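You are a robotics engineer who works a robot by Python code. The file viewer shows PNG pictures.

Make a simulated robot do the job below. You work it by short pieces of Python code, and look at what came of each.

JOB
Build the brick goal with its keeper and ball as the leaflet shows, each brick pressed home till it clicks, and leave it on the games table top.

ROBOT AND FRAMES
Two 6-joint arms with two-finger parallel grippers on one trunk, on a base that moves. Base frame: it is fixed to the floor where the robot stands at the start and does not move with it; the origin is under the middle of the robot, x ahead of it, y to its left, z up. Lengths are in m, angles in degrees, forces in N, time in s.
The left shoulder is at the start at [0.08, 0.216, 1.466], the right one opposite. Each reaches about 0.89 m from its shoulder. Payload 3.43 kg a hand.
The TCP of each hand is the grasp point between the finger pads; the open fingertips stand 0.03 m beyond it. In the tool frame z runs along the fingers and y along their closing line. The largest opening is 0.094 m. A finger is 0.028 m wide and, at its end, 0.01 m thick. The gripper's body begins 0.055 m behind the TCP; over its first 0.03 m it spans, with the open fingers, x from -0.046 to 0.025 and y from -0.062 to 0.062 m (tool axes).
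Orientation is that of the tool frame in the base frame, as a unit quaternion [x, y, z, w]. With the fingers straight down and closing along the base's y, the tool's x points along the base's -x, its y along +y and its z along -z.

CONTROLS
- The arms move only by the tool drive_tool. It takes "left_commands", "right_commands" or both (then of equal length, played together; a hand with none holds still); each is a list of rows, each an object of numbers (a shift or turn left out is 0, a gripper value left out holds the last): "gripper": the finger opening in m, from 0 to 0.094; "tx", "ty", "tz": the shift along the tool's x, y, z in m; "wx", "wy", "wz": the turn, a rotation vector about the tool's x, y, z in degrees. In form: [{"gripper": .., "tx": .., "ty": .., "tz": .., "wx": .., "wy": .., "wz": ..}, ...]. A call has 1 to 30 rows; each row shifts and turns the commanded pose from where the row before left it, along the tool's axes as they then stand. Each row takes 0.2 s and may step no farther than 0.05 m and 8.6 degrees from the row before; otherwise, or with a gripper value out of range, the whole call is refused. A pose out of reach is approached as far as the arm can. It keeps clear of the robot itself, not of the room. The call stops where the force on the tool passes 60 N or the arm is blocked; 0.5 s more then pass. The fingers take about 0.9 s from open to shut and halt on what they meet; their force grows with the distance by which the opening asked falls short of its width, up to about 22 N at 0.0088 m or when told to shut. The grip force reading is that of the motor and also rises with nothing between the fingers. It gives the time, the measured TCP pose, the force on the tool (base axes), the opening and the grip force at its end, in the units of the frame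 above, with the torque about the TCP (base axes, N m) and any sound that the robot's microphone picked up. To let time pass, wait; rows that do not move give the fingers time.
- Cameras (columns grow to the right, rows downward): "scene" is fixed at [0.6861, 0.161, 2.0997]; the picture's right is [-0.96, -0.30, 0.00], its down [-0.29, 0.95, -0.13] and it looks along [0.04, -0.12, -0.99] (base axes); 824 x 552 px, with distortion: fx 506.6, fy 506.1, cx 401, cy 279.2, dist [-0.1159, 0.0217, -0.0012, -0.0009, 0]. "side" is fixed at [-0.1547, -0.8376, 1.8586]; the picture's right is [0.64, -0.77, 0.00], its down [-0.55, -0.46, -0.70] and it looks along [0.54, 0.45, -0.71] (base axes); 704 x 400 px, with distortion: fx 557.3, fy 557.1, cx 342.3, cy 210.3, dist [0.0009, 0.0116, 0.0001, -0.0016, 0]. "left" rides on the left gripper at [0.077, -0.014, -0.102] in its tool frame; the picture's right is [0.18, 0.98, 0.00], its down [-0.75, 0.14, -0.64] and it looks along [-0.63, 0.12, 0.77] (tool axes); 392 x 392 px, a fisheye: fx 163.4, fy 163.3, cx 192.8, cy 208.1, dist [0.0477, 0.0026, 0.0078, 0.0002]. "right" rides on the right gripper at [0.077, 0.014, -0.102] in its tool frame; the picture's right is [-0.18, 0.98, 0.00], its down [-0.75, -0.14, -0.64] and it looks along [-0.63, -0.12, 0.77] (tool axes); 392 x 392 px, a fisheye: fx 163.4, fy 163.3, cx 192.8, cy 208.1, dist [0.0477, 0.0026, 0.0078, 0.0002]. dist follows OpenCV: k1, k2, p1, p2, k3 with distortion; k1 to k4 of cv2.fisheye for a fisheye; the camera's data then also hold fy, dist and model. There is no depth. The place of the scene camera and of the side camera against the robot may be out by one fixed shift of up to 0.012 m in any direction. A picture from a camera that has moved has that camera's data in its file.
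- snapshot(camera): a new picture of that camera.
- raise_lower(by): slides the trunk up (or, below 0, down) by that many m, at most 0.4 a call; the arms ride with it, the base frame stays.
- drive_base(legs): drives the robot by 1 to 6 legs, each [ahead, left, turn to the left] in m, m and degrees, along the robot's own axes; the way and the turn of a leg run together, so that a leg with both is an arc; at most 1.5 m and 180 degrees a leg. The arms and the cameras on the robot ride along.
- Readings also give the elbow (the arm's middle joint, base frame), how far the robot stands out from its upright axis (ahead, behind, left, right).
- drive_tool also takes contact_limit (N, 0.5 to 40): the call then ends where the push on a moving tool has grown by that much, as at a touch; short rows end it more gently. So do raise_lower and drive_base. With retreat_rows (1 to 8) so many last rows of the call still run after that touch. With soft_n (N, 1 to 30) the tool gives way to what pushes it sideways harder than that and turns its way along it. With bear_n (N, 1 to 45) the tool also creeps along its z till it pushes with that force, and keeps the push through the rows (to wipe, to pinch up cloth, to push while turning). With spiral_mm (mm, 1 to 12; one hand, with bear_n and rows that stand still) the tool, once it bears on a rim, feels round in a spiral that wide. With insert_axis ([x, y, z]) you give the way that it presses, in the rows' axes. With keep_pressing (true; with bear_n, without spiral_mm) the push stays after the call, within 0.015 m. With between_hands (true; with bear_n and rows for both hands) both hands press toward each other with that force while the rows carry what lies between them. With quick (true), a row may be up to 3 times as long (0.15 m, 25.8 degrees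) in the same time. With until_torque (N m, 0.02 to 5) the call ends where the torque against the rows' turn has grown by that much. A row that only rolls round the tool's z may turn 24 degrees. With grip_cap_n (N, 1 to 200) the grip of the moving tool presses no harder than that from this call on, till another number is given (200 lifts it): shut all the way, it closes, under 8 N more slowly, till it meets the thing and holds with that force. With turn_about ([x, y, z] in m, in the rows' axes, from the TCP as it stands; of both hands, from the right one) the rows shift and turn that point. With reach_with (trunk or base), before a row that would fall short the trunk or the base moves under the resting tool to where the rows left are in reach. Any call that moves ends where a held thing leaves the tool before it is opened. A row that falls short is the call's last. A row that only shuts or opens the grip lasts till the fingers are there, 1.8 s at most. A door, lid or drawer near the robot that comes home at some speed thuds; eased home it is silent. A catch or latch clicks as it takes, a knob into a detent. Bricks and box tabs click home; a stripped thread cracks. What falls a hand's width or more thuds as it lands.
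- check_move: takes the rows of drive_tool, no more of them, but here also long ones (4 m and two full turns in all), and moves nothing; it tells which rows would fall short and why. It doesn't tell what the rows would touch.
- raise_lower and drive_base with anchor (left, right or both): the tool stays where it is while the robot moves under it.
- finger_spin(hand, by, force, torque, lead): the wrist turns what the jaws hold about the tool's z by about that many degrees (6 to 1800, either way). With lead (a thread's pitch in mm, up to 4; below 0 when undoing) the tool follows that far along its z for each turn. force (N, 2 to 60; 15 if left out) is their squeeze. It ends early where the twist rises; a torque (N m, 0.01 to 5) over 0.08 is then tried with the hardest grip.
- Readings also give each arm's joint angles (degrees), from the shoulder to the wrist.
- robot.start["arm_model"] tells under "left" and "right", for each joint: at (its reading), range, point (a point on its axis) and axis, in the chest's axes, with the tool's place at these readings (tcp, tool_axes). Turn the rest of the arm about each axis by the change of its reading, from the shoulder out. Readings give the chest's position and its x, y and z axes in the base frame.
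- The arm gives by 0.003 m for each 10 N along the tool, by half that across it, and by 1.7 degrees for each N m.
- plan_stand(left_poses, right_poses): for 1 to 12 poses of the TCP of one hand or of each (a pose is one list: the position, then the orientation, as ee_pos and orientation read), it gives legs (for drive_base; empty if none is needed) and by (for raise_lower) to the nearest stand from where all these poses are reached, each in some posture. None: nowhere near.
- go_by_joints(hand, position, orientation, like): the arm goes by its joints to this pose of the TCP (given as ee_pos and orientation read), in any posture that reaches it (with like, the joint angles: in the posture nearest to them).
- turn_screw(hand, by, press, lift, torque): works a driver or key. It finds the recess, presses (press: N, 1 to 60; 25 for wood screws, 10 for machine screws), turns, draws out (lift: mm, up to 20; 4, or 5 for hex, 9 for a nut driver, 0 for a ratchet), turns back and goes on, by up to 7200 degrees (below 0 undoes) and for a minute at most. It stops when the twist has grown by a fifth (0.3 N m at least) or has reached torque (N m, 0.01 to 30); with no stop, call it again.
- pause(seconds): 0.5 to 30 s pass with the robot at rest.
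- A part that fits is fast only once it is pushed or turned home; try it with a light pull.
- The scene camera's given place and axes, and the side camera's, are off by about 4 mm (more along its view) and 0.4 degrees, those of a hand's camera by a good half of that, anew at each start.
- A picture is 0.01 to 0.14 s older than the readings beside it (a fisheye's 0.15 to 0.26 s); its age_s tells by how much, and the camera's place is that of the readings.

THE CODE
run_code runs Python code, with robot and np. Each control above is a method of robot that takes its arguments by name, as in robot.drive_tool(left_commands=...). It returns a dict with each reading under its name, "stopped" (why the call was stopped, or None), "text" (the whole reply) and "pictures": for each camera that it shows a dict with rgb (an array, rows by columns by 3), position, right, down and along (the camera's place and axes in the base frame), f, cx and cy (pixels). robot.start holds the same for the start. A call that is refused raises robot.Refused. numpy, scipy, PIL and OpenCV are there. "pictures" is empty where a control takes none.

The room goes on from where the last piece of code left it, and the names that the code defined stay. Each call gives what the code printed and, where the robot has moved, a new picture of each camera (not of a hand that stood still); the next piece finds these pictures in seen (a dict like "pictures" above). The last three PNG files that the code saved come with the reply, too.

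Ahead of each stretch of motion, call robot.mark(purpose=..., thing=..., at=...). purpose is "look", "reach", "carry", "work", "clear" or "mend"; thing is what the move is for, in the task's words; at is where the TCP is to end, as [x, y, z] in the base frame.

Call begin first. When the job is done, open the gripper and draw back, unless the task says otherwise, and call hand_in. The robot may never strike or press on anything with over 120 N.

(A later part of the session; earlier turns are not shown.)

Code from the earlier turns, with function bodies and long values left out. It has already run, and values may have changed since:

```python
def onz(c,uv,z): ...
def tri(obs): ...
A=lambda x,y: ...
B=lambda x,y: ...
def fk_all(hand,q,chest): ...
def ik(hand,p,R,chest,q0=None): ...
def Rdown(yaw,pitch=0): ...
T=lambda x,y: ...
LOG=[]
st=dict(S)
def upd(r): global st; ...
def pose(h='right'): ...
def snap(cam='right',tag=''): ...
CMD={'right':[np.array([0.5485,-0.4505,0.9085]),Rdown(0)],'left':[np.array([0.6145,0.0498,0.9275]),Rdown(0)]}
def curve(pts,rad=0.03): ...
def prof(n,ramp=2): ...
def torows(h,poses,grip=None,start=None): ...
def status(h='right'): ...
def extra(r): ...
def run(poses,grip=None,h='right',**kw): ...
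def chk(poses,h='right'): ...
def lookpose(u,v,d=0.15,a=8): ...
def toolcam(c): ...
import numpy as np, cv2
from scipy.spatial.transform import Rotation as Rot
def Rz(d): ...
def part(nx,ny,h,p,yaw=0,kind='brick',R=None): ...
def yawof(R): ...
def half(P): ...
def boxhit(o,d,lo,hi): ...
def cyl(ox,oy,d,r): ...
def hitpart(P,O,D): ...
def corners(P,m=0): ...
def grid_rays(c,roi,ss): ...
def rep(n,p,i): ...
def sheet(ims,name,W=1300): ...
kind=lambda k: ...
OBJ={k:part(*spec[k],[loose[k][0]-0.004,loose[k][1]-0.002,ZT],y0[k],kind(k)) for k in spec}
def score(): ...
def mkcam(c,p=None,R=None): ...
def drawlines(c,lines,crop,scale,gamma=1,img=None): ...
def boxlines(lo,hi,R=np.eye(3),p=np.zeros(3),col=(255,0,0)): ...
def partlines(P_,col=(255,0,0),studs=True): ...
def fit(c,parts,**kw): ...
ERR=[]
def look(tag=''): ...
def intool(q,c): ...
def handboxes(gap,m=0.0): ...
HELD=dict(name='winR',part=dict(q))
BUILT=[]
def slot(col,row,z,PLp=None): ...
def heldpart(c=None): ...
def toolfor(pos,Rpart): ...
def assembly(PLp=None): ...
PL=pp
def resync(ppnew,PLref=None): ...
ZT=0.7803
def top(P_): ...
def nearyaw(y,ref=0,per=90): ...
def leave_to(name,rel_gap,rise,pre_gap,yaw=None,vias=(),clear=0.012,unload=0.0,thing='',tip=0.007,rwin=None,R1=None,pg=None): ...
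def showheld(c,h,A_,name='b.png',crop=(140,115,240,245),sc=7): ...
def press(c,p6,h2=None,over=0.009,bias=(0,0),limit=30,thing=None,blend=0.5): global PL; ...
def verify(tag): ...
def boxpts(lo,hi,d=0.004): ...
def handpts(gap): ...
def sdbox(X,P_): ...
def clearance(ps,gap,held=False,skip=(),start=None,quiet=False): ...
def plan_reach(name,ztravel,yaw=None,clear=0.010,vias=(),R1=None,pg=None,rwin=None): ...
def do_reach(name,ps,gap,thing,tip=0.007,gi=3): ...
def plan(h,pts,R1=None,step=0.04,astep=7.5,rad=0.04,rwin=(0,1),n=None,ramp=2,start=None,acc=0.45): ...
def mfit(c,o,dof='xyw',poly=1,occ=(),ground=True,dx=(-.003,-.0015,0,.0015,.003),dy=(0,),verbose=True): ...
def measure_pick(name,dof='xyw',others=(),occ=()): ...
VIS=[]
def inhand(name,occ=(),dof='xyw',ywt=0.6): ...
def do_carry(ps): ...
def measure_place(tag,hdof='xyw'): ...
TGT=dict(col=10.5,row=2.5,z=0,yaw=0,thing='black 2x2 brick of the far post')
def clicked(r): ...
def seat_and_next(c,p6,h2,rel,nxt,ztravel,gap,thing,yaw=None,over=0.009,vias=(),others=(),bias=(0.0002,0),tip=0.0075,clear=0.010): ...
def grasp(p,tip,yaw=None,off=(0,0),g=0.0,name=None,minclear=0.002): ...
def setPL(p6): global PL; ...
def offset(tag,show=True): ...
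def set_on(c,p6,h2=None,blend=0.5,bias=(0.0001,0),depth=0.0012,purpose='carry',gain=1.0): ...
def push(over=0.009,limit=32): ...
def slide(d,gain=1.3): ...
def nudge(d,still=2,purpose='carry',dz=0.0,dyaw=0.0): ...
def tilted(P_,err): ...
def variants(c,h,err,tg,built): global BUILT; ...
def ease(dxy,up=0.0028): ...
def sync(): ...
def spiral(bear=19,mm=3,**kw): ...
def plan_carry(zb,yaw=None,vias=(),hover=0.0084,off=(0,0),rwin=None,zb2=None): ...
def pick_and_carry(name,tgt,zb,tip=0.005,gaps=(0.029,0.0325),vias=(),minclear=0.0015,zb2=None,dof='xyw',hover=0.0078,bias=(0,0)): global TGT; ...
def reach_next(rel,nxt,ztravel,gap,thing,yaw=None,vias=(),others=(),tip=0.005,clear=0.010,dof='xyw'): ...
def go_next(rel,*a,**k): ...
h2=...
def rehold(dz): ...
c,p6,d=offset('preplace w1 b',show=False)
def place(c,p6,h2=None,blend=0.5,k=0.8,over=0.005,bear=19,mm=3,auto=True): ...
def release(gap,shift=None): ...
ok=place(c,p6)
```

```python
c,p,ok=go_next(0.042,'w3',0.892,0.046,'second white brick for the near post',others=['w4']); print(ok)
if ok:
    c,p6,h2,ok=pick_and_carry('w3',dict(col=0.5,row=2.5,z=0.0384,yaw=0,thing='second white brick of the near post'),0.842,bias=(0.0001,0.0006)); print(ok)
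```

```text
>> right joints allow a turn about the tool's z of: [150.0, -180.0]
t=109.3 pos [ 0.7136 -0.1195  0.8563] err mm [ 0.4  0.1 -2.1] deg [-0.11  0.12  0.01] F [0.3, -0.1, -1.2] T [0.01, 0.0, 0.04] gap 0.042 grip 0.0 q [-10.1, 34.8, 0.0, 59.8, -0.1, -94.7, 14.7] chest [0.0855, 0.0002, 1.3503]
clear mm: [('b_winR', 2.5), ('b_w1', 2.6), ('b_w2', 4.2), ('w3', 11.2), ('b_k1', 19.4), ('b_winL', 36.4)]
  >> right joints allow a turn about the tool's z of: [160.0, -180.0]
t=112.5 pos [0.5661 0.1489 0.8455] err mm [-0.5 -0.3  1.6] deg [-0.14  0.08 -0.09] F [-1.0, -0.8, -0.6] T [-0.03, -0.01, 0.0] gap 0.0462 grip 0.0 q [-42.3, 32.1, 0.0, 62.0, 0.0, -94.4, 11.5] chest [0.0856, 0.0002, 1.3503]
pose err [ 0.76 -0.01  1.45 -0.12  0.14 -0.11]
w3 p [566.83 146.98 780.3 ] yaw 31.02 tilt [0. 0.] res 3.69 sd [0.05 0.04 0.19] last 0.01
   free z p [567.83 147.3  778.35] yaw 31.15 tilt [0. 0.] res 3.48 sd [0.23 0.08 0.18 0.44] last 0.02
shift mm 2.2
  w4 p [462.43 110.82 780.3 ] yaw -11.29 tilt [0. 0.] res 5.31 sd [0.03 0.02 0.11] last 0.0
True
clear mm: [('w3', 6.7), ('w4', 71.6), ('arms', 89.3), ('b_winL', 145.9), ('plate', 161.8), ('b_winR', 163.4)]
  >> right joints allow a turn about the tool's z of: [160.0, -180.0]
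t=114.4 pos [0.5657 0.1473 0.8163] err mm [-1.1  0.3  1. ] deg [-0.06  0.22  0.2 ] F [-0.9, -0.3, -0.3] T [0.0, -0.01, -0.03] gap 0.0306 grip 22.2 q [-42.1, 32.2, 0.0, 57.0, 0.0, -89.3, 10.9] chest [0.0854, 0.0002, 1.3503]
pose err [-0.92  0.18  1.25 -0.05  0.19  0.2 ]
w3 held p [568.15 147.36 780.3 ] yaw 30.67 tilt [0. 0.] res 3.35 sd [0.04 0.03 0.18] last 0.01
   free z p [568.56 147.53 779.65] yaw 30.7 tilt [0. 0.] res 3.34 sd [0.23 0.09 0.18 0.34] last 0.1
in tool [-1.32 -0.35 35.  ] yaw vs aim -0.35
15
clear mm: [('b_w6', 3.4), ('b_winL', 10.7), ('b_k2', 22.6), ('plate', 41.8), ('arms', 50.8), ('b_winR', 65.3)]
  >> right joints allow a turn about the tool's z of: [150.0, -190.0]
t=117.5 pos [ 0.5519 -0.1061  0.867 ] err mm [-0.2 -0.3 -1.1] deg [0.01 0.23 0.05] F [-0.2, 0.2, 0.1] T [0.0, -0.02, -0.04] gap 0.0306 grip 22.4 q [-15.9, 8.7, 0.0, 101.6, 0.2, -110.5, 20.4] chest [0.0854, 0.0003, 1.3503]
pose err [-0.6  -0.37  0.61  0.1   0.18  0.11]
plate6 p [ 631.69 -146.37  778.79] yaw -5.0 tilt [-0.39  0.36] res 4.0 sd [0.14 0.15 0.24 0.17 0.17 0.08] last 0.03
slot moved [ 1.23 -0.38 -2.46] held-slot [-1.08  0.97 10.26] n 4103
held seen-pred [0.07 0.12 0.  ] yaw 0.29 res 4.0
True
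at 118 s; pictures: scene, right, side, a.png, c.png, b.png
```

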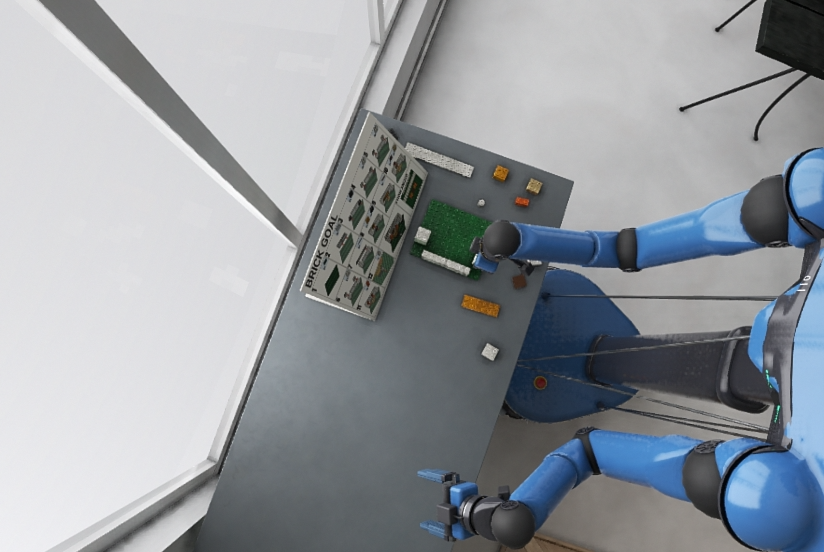

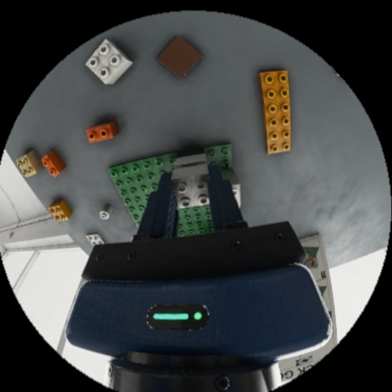

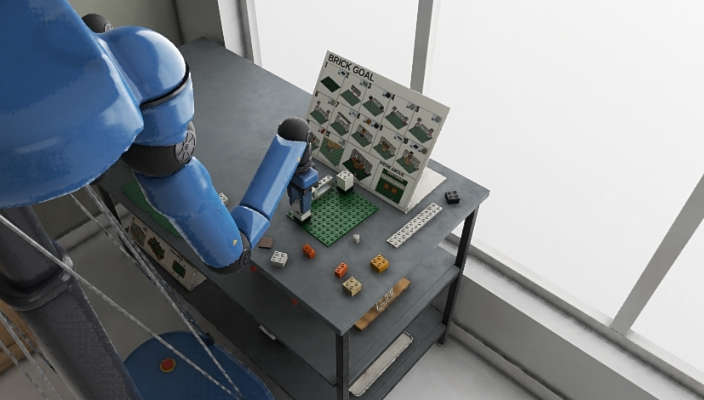

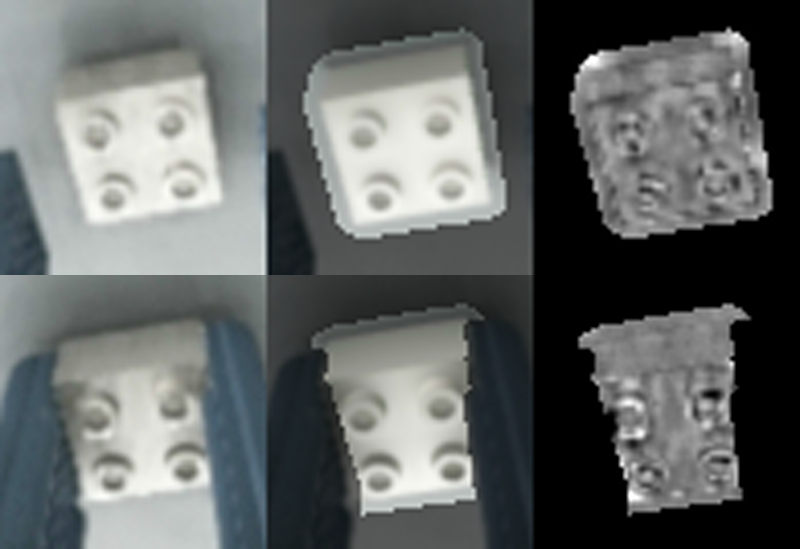

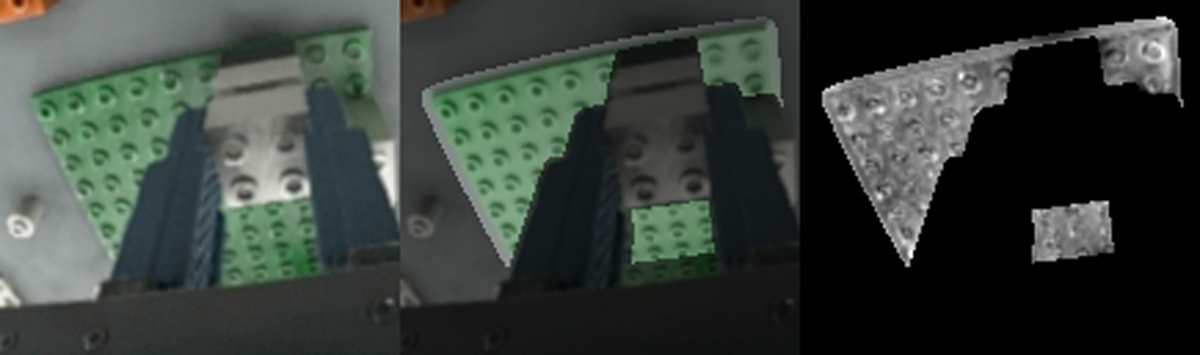

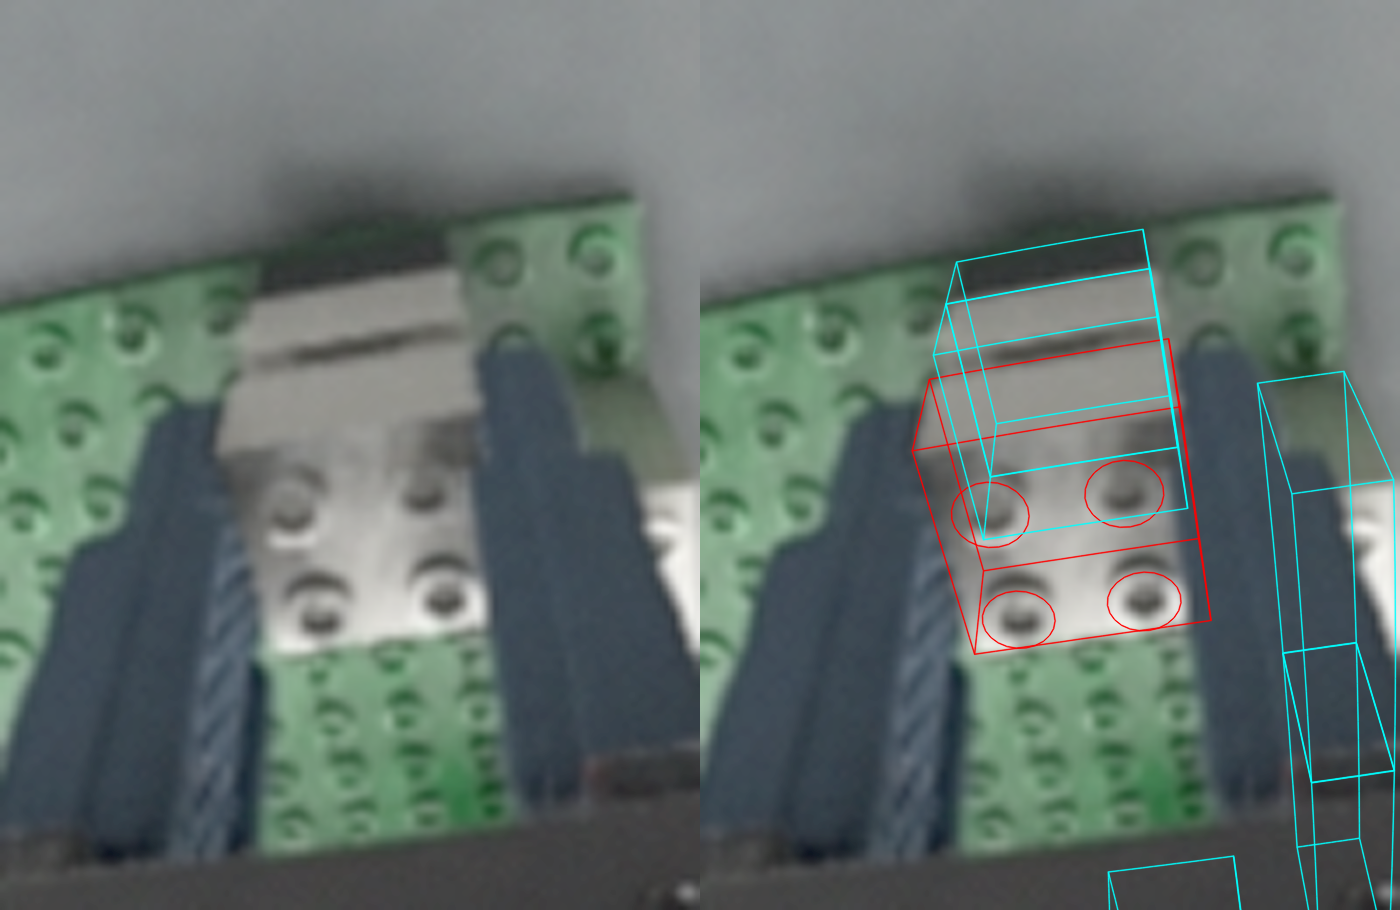

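```python
rehold(0.0008); TGT['bias']=np.array([-0.00015,0.00055,0])
ok=place(c,p6,None,over=0.0045)
```

```text
in tool [-1.87 -0.44 35.8 ]
corr mm [ 0.2  -0.57 -9.46] deg [ 0.   -0.   -0.15]
  >> right joints allow a turn about the tool's z of: [150.0, -190.0]
t=118.3 pos [ 0.5527 -0.1062  0.8659] err mm [0.4 0.2 0.8] deg [0.01 0.23 0.2 ] F [0.2, -1.0, -0.4] T [-0.02, 0.03, 0.0] gap 0.0306 grip 22.3 q [-15.9, 8.7, 0.0, 101.2, 0.2, -110.0, 20.4] chest [0.0854, 0.0002, 1.3503]
pose err [0.23 0.25 1.23 0.08 0.14 0.28]
held-slot [-0.27  0.63  6.85] yaw 0.23 res 3.6 n 4164
  >> right joints allow a turn about the tool's z of: [150.0, -190.0] | heard: click
t=119.6 pos [ 0.5522 -0.1058  0.8606] err mm [-0.1  0.6  6.8] deg [ 0.22 -0.12  0.2 ] F [-0.1, 0.4, 13.6] T [0.0, 0.07, -0.06] gap 0.0306 grip 22.0 q [-15.7, 8.5, 0.0, 100.3, 0.3, -108.6, 20.3] chest [0.0832, 0.0004, 1.3503]
grip-slot [-0.28  0.59  1.47] seen-slot [-0.42  0.82  1.89] yaw 0.71
click True
at 120 s; pictures: scene, right, side, b.png
```

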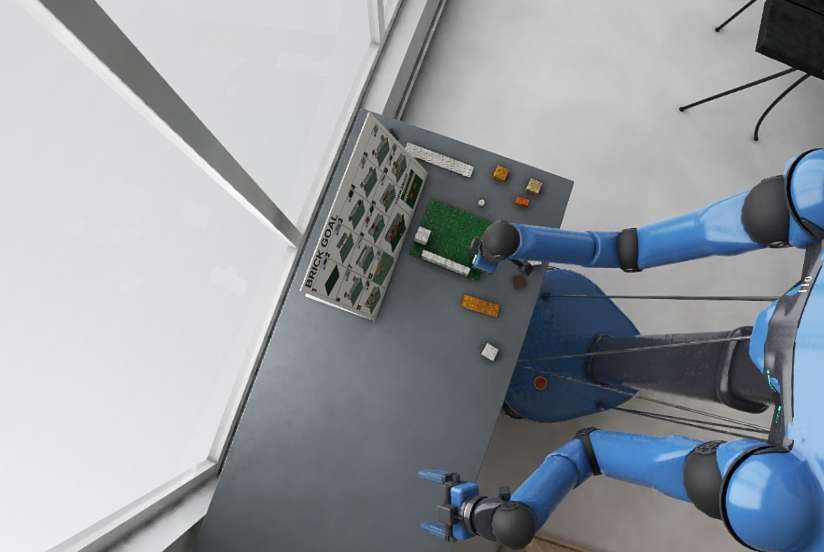

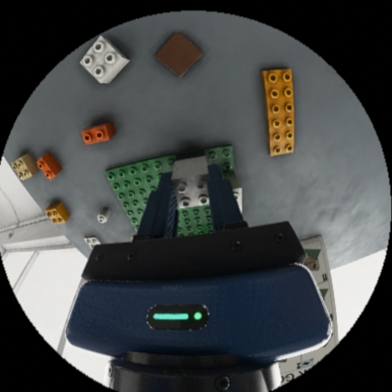

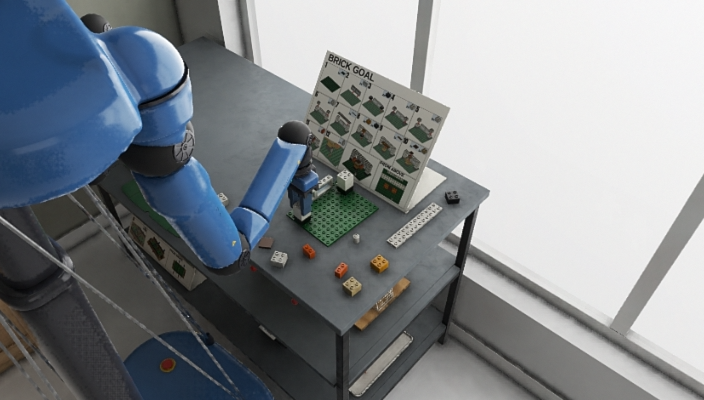

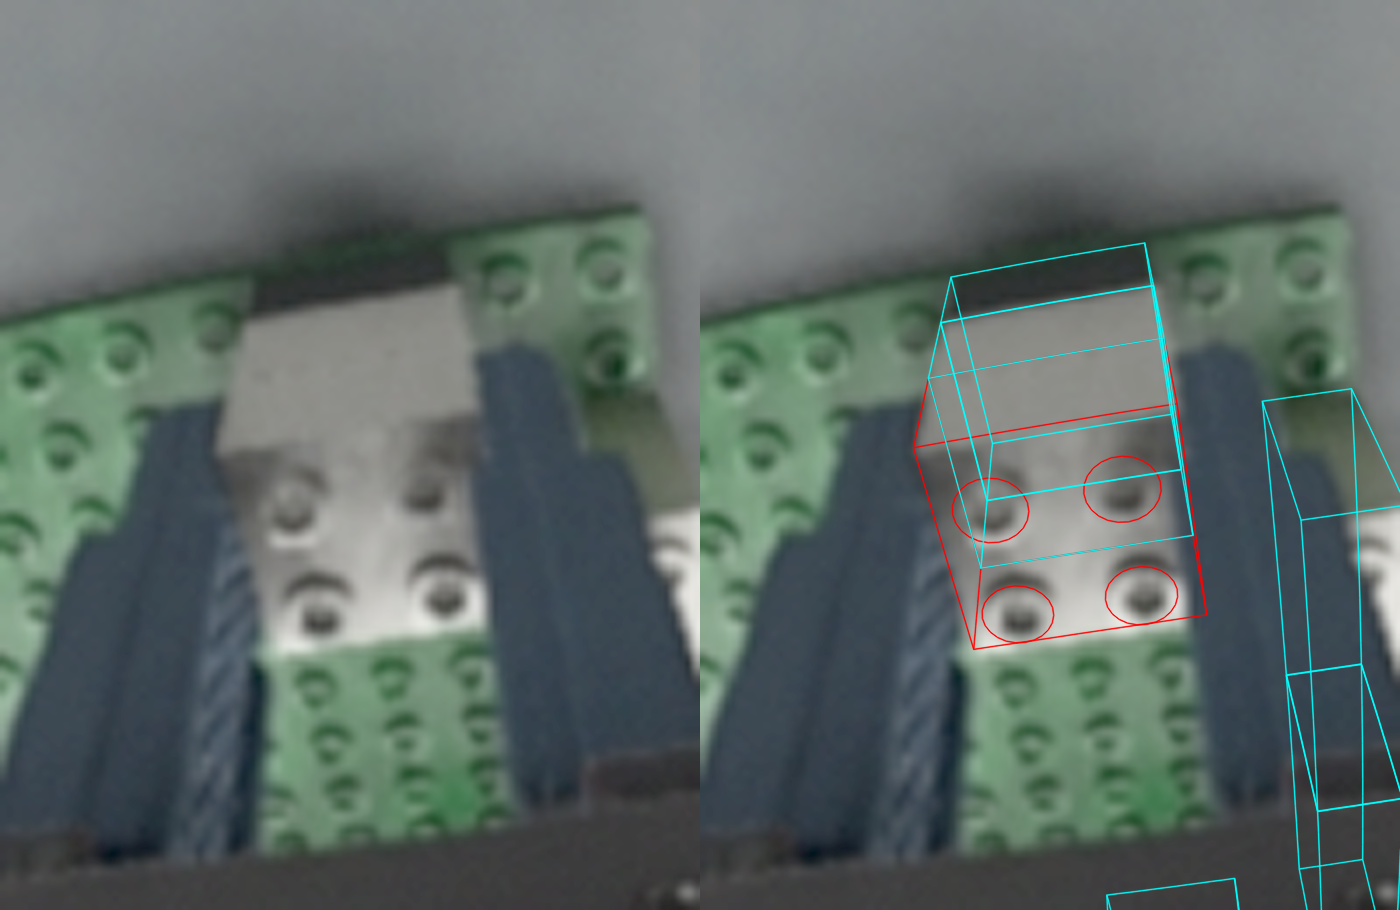

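```python
def inhand(name,occ=(),dof='xyw',ywt=0.6,fb=0.0002,wfree=0.5):
    c=look('grasp '+name); p=dict(OBJ[name])
    q,i=mfit(c,p,dof,poly=1,occ=occ,dx=(-.002,0,.002),verbose=False)
    (q,),i=fit(c,[q],occ=occ,dof=dof,it=5,blur0=0,poly=2); rep(name+' held',q,i); VIS.append(i['vis']); sheet(VIS,'a.png',800); res=i['mean']
    (q2,),i=fit(c,[q],occ=occ,dof=dof+'z',it=8,blur0=0,poly=2); rep('   free z',q2,i)
    dz=(1-wfree)*ERR[-1][2]/1000-wfree*(q2['p'][2]-ZT-fb); t=dict(q); t['p']=q['p']-[0,0,dz]
    (q,),i=fit(c,[t],occ=occ,dof=dof,it=5,blur0=0,poly=2)
    HELD.clear(); HELD.update(name=name,part=dict(q)); HELD['p'],HELD['R']=intool(q,c)
    e=Rot.from_matrix(q['R']@p['R'].T).as_rotvec(degrees=True)[2]
    print('dz',round(dz*1000,2),'in tool',(HELD['p']*1000).round(2),'yaw vs aim',round(e,2))
    HELD['R']=c['R'].T@Rz(yawof(p['R'])+ywt*e)
    return c,res
def place(c,p6,h2=None,blend=0.5,k=0.8,over=0.005,limit=28):
    if h2 is not None:
        h=heldpart(c); hh=dict(h); hh['p']=h['p']+blend*(h2['p']-h['p']); HELD['p']=intool(hh,c)[0]
    setPL(p6); b=TGT['bias']
    pt,Rt=toolfor(slot(TGT['col'],TGT['row'],TGT['z'])+PL['R']@b,PL['R']@Rz(TGT['yaw'])); p0=CMD['right'][0]
    pt[:2]+=k*ERR[-1][:2]/1000*[0.5,1]
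    print('corr mm',((pt-p0)*1000).round(2),'deg',Rot.from_matrix(Rt@CMD['right'][1].T).as_rotvec(degrees=True).round(2))
    z1=min(p0[2],pt[2]+0.0066); TGT['seat']=pt
    robot.mark(purpose='carry',thing=TGT['thing']+' onto its studs',at=pt.tolist())
    run([(np.r_[pt[:2],z1],Rt)]*2+[(np.r_[pt[:2],z1-0.0003],Rt)])
    c,p6,d=offset('aim '+HELD['name'],show=False); e=d-PL['R']@b
    assert np.linalg.norm(e[:2])<0.0025
    if np.linalg.norm(e[:2])>0.00035:
        pt[:2]-=e[:2]*0.9; ps=[(np.r_[pt[:2],z1-0.0003],Rt)]*(2 if np.linalg.norm(e[:2])<0.001 else 3)
    else: ps=[]
    pt[2]=CMD['right'][0][2]-e[2]; TGT['seat']=pt
    zs=[0.004,0.0015,-0.001]+list(np.linspace(-0.001,-over,int(np.ceil((over-0.001)/0.0025))+1)[1:])+[-over]
    ps+=[(np.r_[pt[:2],pt[2]+z],Rt) for z in zs]
    robot.mark(purpose='work',thing='press the '+TGT['thing']+' home',at=pt.tolist())
    r=run(ps,contact_limit=limit); TGT['click']=clicked(r); assert not r['stopped']
    c,p6=verify('pressed '+HELD['name']); print('click',TGT['click'])
    TGT['loaded']=True
    return TGT['click']
def pick_and_carry(name,tgt,zb,tip=0.005,gaps=(0.029,0.0325),vias=(),minclear=0.0015,zb2=None,dof='xyw',hover=0.0078,bias=(0,0,0),**kw):
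    global TGT
    grasp(OBJ[name],tip)
    c,res=inhand(name,dof=dof,**kw)
    assert gaps[0]<st['right_finger_gap']<gaps[1],'gap'
    assert np.abs(HELD['p'][:2]).max()<0.003 and res<6.5,'in hand'
    TGT=tgt; TGT['bias']=np.array(bias,float); PL['p'][2]=ZT
    ps=plan_carry(zb,vias=vias,zb2=zb2,hover=hover,off=bias[:2]); ps=ps+[ps[-1]]*2; print(len(ps))
    assert clearance(ps,st['right_finger_gap'],held=True)>minclear,'clearance'
    do_carry(ps); return measure_place('preplace '+name,hdof=dof)
TGT['seat'][2]+=0.0014
c,p,ok=go_next(0.042,'w5',0.892,0.046,'third white brick for the near post',others=['tile']); print(ok)
if ok:
    c,p6,h2,ok=pick_and_carry('w5',dict(col=0.5,row=2.5,z=0.0576,yaw=0,thing='third white brick of the near post'),0.858,bias=(-0.00035,0.00065,0.0016)); print(ok)
```

```text
>> right joints allow a turn about the tool's z of: [150.0, -190.0]
t=120.5 pos [ 0.5517 -0.1077  0.8598] err mm [-0.6 -1.3  0.4] deg [0.24 0.22 0.2 ] F [-0.8, 0.5, -0.4] T [0.0, -0.01, 0.02] gap 0.0416 grip 0.2 q [-15.7, 8.5, 0.0, 100.4, 0.2, -109.1, 20.3] chest [0.0846, -0.0002, 1.3503]
clear mm: [('b_w3', 4.3), ('b_w6', 5.3), ('b_winL', 5.4), ('w5', 11.2), ('b_k2', 22.8), ('tile', 33.3)]
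Traceback (most recent call last):
  File "code54", line 48, in <module>
    c,p,ok=go_next(0.042,'w5',0.892,0.046,'third white brick for the near post',others=['tile']); print(ok)
           ~~~~~~~^^^^^^^^^^^^^^^^^^^^^^^^^^^^^^^^^^^^^^^^^^^^^^^^^^^^^^^^^^^^^^^^^^^^^^^^^^^^^^
  File "code49", line 13, in go_next
    release(rel); return reach_next(rel,*a,**k)
                         ~~~~~~~~~~^^^^^^^^^^^^
  File "code49", line 10, in reach_next
    do_reach(nxt,ps,gap,thing,gi=k+2,tip=tip)
    ~~~~~~~~^^^^^^^^^^^^^^^^^^^^^^^^^^^^^^^^^
  File "code29", line 50, in do_reach
    r=robot.check_move(right_commands=torows('right',ps)); assert 'every row' in r['text'],r['text']
                                                                  ^^^^^^^^^^^^^^^^^^^^^^^^
AssertionError: right hand would fall short: row 4 (row 4: joint 5 at its end (1 is at the shoulder); short by 0.02 m and 4.0 degrees; another posture of the arm reaches the last pose; with reach_with the robot looks for a place from which the rows are in reach)
at 121 s; pictures: scene, right, side
```

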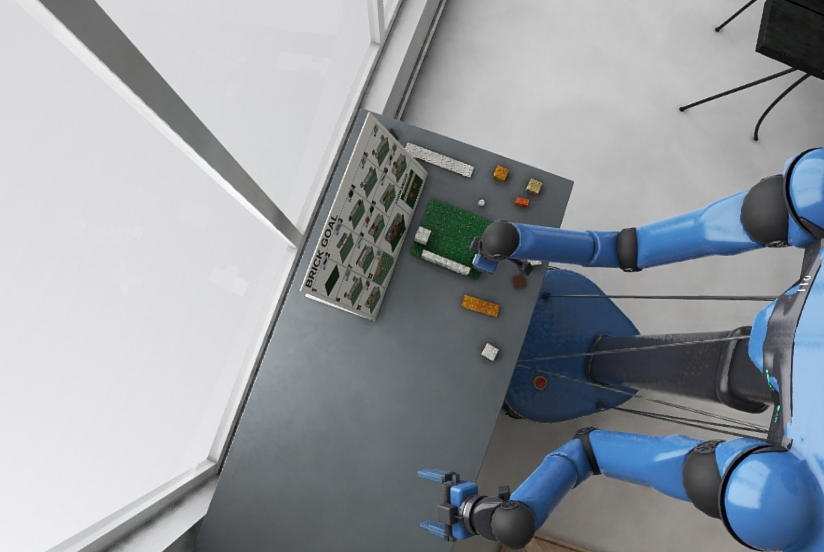

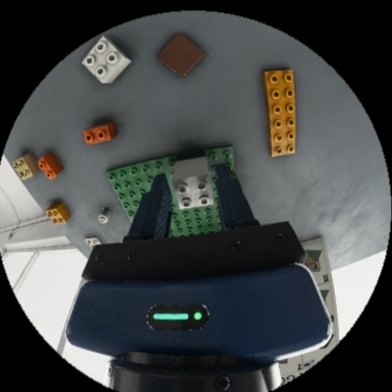

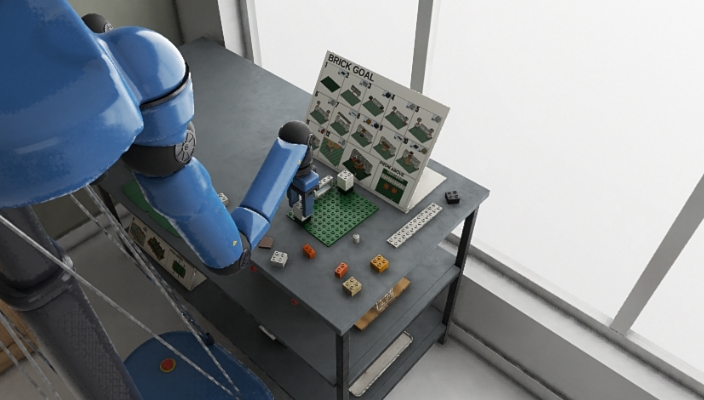

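```python
for zs in [1.33,1.35,1.382]:
    print(zs,[(n,ik('right',np.array(p_),Rdown(-5),np.array([0.0855,0,zs]))[0][[3,5]].round(1).tolist()) for n,p_ in [('bar pick',(0.732,-0.343,0.811)),('bar hover',(0.635,-0.115,0.912)),('near L3',(0.552,-0.106,0.912)),('far L3',(0.713,-0.119,0.875))]])
def trunk(by,purpose,thing):
    robot.mark(purpose=purpose,thing=thing,at=(CMD['right'][0]+[0,0,by]).tolist())
    r=upd(robot.raise_lower(by=by)); extra(r)
    for h in CMD: CMD[h][0]=CMD[h][0]+[0,0,by]
    status(); return r
trunk(0.033,'clear','second white brick of the near post')
def plan_reach(name,ztravel,yaw=None,clear=0.010,vias=(),R1=None,pg=None,rwin=None):
    o=OBJ[name]; p0,R0=CMD['right']
    if yaw is not None: o['R']=Rz(yaw)
    if pg is None: pg=np.r_[o['p'][:2],ZT+top(o)+clear+0.03]
    d=(pg-p0)[:2]; d/=np.linalg.norm(d)
    pts=([np.r_[p0[:2],ztravel]] if ztravel>p0[2]+0.003 else [])+list(vias); ztravel=max(ztravel,p0[2])
    if not len(vias) and ztravel>pg[2]+0.02: pts+=[np.r_[pg[:2]-d*min(0.06,ztravel-pg[2]),ztravel]]
    pts+=[pg+[0,0,0.012]-np.r_[d*0.004,0],pg]
    C,s=curve([p0]+pts,0.015)
    return plan('right',pts,Rdown(yawof(o['R'])) if R1 is None else R1,rad=0.015,step=0.034,acc=0.38,rwin=rwin or (min(.5,(ztravel-p0[2]+0.005)/s[-1]),0.95))
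c,p,ok=reach_next(0.042,'w5',0.89,0.046,'third white brick for the near post',others=['tile']); print(ok)
if ok:
    c,p6,h2,ok=pick_and_carry('w5',dict(col=0.5,row=2.5,z=0.0576,yaw=0,thing='third white brick of the near post'),0.858,bias=(-0.00035,0.00065,0.0016)); print(ok)
```

```text
1.33 [('bar pick', [42.7, -84.4]), ('bar hover', [92.3, -115.0]), ('near L3', [110.8, -115.0]), ('far L3', [66.4, -101.3])]
1.35 [('bar pick', [35.6, -79.0]), ('bar hover', [90.0, -112.5]), ('near L3', [107.7, -115.0]), ('far L3', [63.2, -97.9])]
1.382 [('bar pick', [12.5, -64.0]), ('bar hover', [85.9, -107.3]), ('near L3', [103.2, -112.4]), ('far L3', [57.1, -92.0])]
t=121.6 pos [ 0.5514 -0.1067  0.8923] err mm [-0.9 -0.3 -0.1] deg [0.13 0.34 0.2 ] F [0.3, -0.2, -0.1] T [-0.03, 0.0, 0.01] gap 0.0416 grip 0.0 q [-15.7, 8.6, 0.0, 100.4, 0.2, -109.3, 20.3] chest [0.0856, 0.001, 1.3815]
clear mm: [('w5', 11.2), ('b_w3', 15.9), ('tile', 33.3), ('b_w6', 35.1), ('b_winL', 35.6), ('g1', 35.8)]
  >> right joints allow a turn about the tool's z of: [180.0, -160.0]
t=123.5 pos [ 0.4171 -0.1541  0.8446] err mm [ 0.  -0.1  0.7] deg [ 0.27  0.41 -0.07] F [-1.4, -0.6, -0.7] T [-0.02, 0.03, 0.0] gap 0.0455 grip 0.3 q [-13.5, -15.0, 0.0, 116.5, 0.3, -101.8, -9.7] chest [0.0852, 0.0009, 1.3816]
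pose err [ 0.75 -0.46  1.05  0.25  0.36 -0.03]
w5 p [ 414.9  -155.71  780.3 ] yaw 22.79 tilt [0. 0.] res 3.54 sd [0.05 0.04 0.18] last 0.02
   free z p [ 416.25 -155.42  777.66] yaw 22.77 tilt [0. 0.] res 3.27 sd [0.21 0.06 0.16 0.4 ] last 0.01
shift mm 2.8
  tile p [436.15 -89.74 780.3 ] yaw 32.65 tilt [0. 0.] res 1.61 sd [0.15 0.19 0.63] last 0.01
True
clear mm: [('w5', 6.6), ('tile', 18.1), ('g1', 34.6), ('b_w3', 83.4), ('b_w6', 90.8), ('plate', 91.2)]
  >> right joints allow a turn about the tool's z of: [180.0, -160.0]
t=125.3 pos [ 0.4143 -0.1561  0.8163] err mm [-0.6 -0.4  1. ] deg [ 0.16  0.38 -0.06] F [-0.5, 0.0, 1.2] T [-0.01, 0.05, 0.01] gap 0.0304 grip 21.6 q [-13.3, -15.6, 0.0, 112.0, 0.2, -96.7, -9.5] chest [0.0852, 0.0004, 1.3823]
pose err [ 0.15 -0.64  1.35  0.23  0.39 -0.02]
w5 held p [ 416.32 -155.44  780.3 ] yaw 23.05 tilt [0. 0.] res 3.31 sd [0.05 0.04 0.21] last 0.01
   free z p [ 416.51 -155.39  780.02] yaw 23.1 tilt [0. 0.] res 3.29 sd [0.29 0.08 0.21 0.41] last 0.01
dz 0.92 in tool [-2.06 -0.41 35.92] yaw vs aim 0.32
12
clear mm: [('b_w3', 3.4), ('tile', 20.2), ('b_w6', 22.6), ('b_winL', 27.4), ('g1', 37.5), ('b_k2', 41.8)]
  >> right joints allow a turn about the tool's z of: [150.0, -190.0]
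t=127.8 pos [ 0.5513 -0.1065  0.8891] err mm [-0.9 -0.5  1.1] deg [0.12 0.11 0.14] F [0.3, -0.5, 0.4] T [0.02, 0.0, 0.02] gap 0.0304 grip 22.2 q [-15.7, 8.3, 0.0, 100.2, 0.1, -108.5, 20.8] chest [0.0852, 0.0003, 1.3823]
pose err [-0.72 -0.78  1.53  0.16  0.03  0.2 ]
plate6 p [ 631.56 -146.86  777.32] yaw -4.89 tilt [-0.48  0.42] res 3.75 sd [0.19 0.21 0.34 0.23 0.21 0.11] last 0.04
slot moved [-0.43 -0.45 -3.9 ] held-slot [ 0.14  1.12 11.7 ] n 3825
held seen-pred [0.12 0.13 0.  ] yaw 0.26 res 4.2
True
at 128 s; pictures: scene, right, left, side, a.png, c.png, b.png
```

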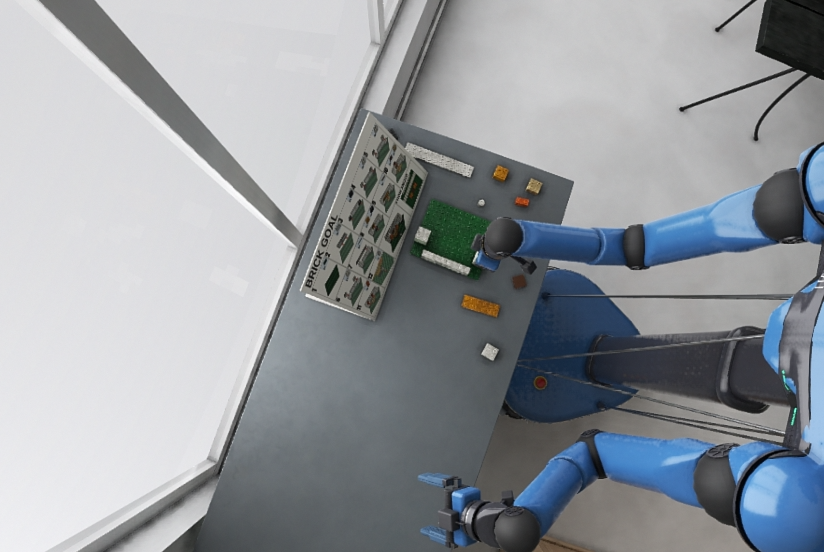

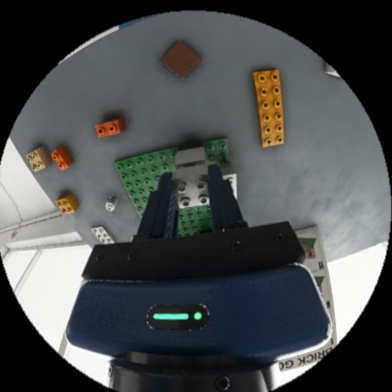

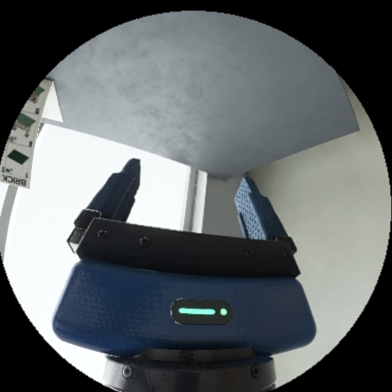

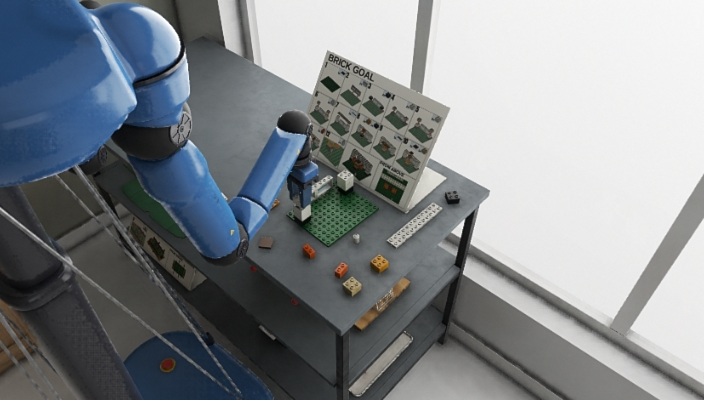

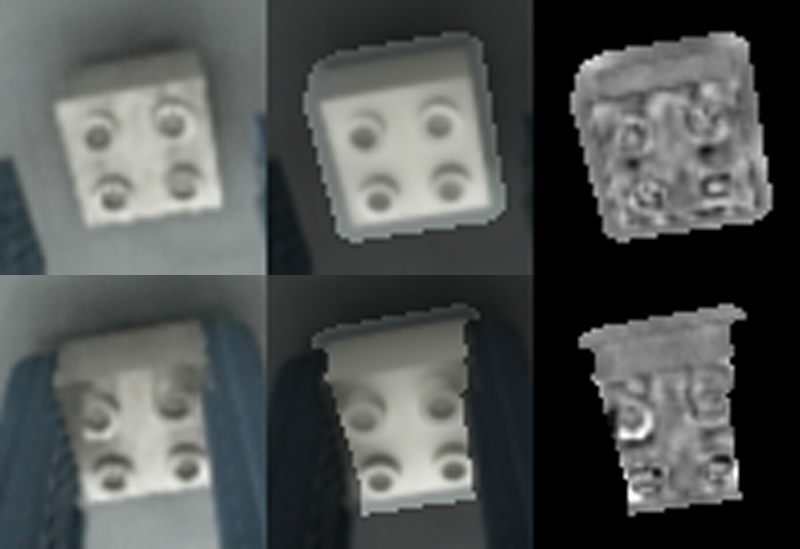

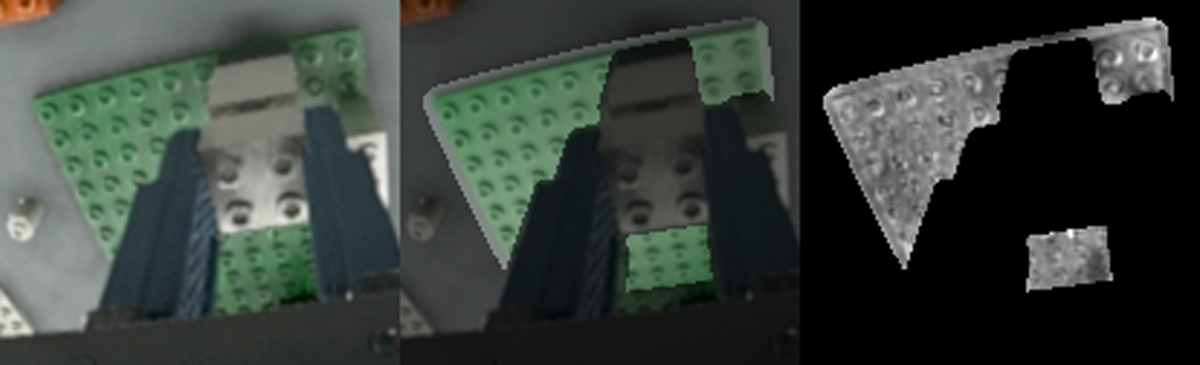

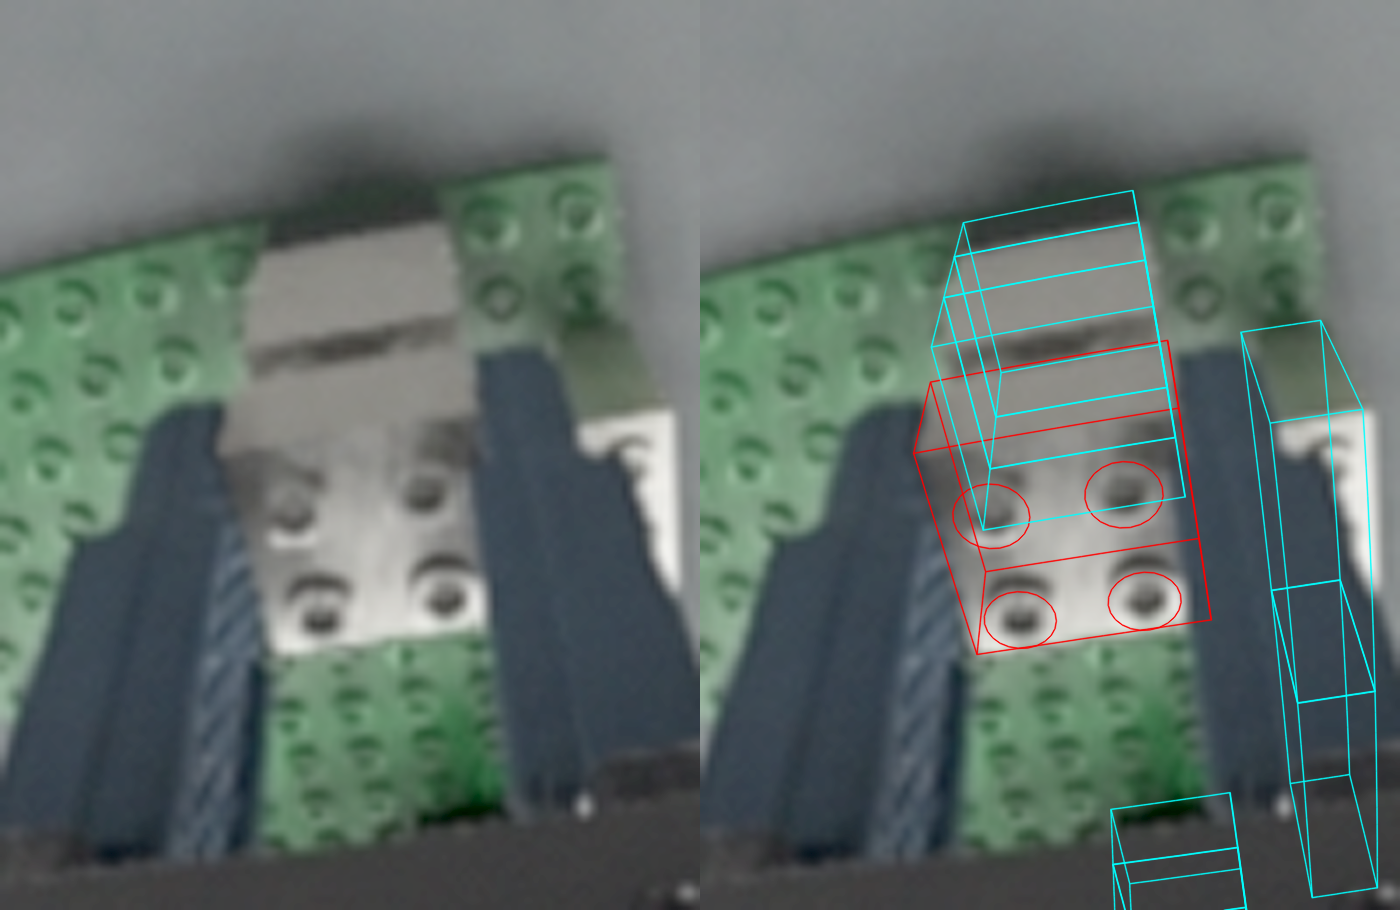

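```python
def fixedfit(c,h,err,zplate,built=None):
    global BUILT
    B0=BUILT; BUILT=B0 if built is None else built
    try:
        A_=assembly(); oc=[h]+[OBJ[k] for k in OBJ if k!=HELD['name']]
        (pp,),i=fit(c,A_[:1],occ=oc+A_[1:],dof='xyzw',poly=1,it=10,ss=2,blur0=2)
        t=tilted(pp,err); v=(t['p']+t['R']@[-0.06,0,0]-c['position']); t['p']=t['p']+v*(zplate-t['p'][2])/v[2]
        (pf,),i=fit(c,[t],occ=oc+assembly(t)[1:],dof='xyw',poly=2,it=8,ss=2,blur0=0.7)
    finally: BUILT=B0
    return pf,i
La=[l for l in LOG if l['tag']=='aim w3'][-1]; ca=mkcam(La,*La['cmd']); b=BUILT[-1]
ha=dict(b['part']); ha['p']=ca['tcp']+ca['R']@np.array([-0.00187,-0.00044,0.0358]); ha['R']=Rz(-5)
pf,i=fixedfit(ca,ha,np.array([0,0,0,0.09,0.16,0]),ha['p'][2]-0.0054-0.0384-0.0064,BUILT[:-1]); print('w3 aim',((ha['p']-slot(0.5,2.5,0.0384,pf))*1000).round(2),i['rms'])
h=heldpart(c)
pf,i=fixedfit(c,h,np.array([0,0,0,0.16,0.08,0]),ZT-0.0012); print('now',((h['p']-slot(0.5,2.5,0.0576,pf))*1000).round(2),i['rms'],'free',((h['p']-slot(0.5,2.5,0.0576,p6))*1000).round(2))
```

```text
w3 aim [-0.02  0.37  5.79] 4.918011030706391
now [0.63 0.23 9.33] 5.004543315407911 free [ 0.14  1.12 11.7 ]
at 128 s; pictures: none, as the robot has not moved
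```

```python
TGT['bias']=np.array([-0.00065,0.00095,0.0022])
ok=place(c,p6,None,over=0.005)
if ok:
    c,p,ok=go_next(0.042,'w4',0.911,0.046,'third white brick for the far post',others=['arms']); print(ok)
if ok:
    c,p6,h2,ok=pick_and_carry('w4',dict(col=10.5,row=2.5,z=0.0576,yaw=0,thing='third white brick of the far post'),0.858,bias=(0.0001,0.0001,0.0005)); print(ok)
```

```text
corr mm [-0.99 -0.75 -9.5 ] deg [ 0.   -0.    0.11]
  >> right joints allow a turn about the tool's z of: [150.0, -190.0]
t=128.5 pos [ 0.5499 -0.1074  0.8861] err mm [-1.3 -0.7  1.3] deg [0.12 0.11 0.03] F [-0.1, -0.4, 0.2] T [0.0, -0.02, -0.01] gap 0.0304 grip 21.9 q [-15.7, 8.0, 0.0, 100.0, 0.1, -107.9, 20.8] chest [0.0853, 0.0003, 1.3823]
pose err [-0.01 -1.06  1.54  0.15  0.06  0.05]
held-slot [-1.22  0.35  7.46] yaw -0.03 res 3.6 n 3820
  >> right joints allow a turn about the tool's z of: [150.0, -190.0] | heard: click
t=130.3 pos [ 0.5507 -0.1055  0.8813] err mm [-1.1  0.6  6.7] deg [ 0.22 -0.24  0.03] F [0.2, -0.7, 11.8] T [-0.05, 0.0, 0.05] gap 0.0304 grip 21.8 q [-15.9, 7.9, 0.0, 99.0, 0.1, -106.6, 20.8] chest [0.0828, -0.0004, 1.3822]
grip-slot [-0.84  1.57  2.92] seen-slot [-1.06  1.83  3.46] yaw 0.23
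click True
  >> right joints allow a turn about the tool's z of: [150.0, -190.0]
t=131.1 pos [ 0.5499 -0.1058  0.8783] err mm [-1.9  0.3 -1. ] deg [0.01 0.11 0.03] F [-1.4, 0.2, -0.7] T [0.01, 0.02, 0.01] gap 0.0417 grip 0.1 q [-15.9, 7.9, 0.0, 98.9, 0.1, -106.9, 20.8] chest [0.0844, -0.0005, 1.3815]
clear mm: [('b_w5', 2.9), ('b_w3', 6.6), ('w4', 11.2), ('b_w6', 24.9), ('b_winL', 25.1), ('b_k2', 44.0)]
  >> right joints allow a turn about the tool's z of: [110.0, -230.0]
t=134.1 pos [0.4613 0.1097 0.845 ] err mm [-1.1 -1.1  1.1] deg [-0.09  0.24 -0.07] F [0.3, -0.7, -0.3] T [-0.01, 0.0, -0.01] gap 0.0457 grip 0.0 q [-47.7, 13.6, 0.0, 85.1, 0.1, -98.9, 59.0] chest [0.0846, -0.0003, 1.3816]
pose err [-0.79 -1.62  1.75 -0.05  0.18 -0.03]
w4 p [461.15 112.5  780.3 ] yaw -11.38 tilt [0. 0.] res 3.96 sd [0.05 0.04 0.2 ] last 0.01
   free z p [462.35 112.02 777.83] yaw -11.35 tilt [0. 0.] res 3.68 sd [0.21 0.09 0.18 0.42] last 0.02
shift mm 2.1
  arms p [516.2    5.61 780.3 ] yaw -0.9 tilt [0. 0.] res 3.52 sd [0.11 0.29 0.41] last 0.02
True
clear mm: [('w4', 6.6), ('arms', 55.0), ('b_winL', 138.6), ('plate', 139.5), ('b_w5', 140.2), ('b_w3', 142.9)]
  >> right joints allow a turn about the tool's z of: [110.0, -230.0]
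t=136.0 pos [0.4601 0.1128 0.8155] err mm [-1.1  0.3  0.2] deg [-0.08  0.35  0.01] F [0.5, 0.6, 0.3] T [0.03, -0.03, 0.03] gap 0.0309 grip 20.9 q [-48.0, 13.8, 0.0, 79.8, 0.2, -93.8, 59.3] chest [0.0846, -0.0004, 1.3816]
pose err [-0.64  0.01  1.6  -0.08  0.31  0.01]
w4 held p [460.89 112.43 780.3 ] yaw -11.95 tilt [0. 0.] res 3.33 sd [0.05 0.04 0.22] last 0.0
   free z p [462.35 111.79 778.05] yaw -12.0 tilt [0. 0.] res 3.17 sd [0.26 0.12 0.21 0.4 ] last 0.01
dz 2.03 in tool [-1.16 -0.41 37.03] yaw vs aim -0.62
18
clear mm: [('b_w1', 3.4), ('b_w2', 22.6), ('b_winR', 27.7), ('b_winL', 29.2), ('b_k1', 41.8), ('b_w5', 47.0)]
  >> right joints allow a turn about the tool's z of: [150.0, -180.0]
t=139.7 pos [ 0.7134 -0.1208  0.8892] err mm [ 0.9 -0.1  0.1] deg [-0.11  0.    0.05] F [0.3, 0.1, 0.6] T [-0.02, -0.01, 0.04] gap 0.0309 grip 22.0 q [-9.9, 34.9, 0.0, 59.6, -0.1, -94.5, 14.2] chest [0.0847, -0.0004, 1.3816]
pose err [ 1.78 -0.62  0.07 -0.07 -0.02  0.13]
plate6 p [ 629.08 -145.26  780.59] yaw -5.08 tilt [-0.21  0.09] res 3.34 sd [0.03 0.04 0.13 0.13 0.09 0.03] last 0.0
slot moved [-2.11  0.95  0.55] held-slot [ 2.22 -0.86  7.25] n 16026
held seen-pred [ 0.32 -0.02  0.  ] yaw 0.66 res 4.0
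True
at 140 s; pictures: scene, right, side, a.png, c.png, b.png
```

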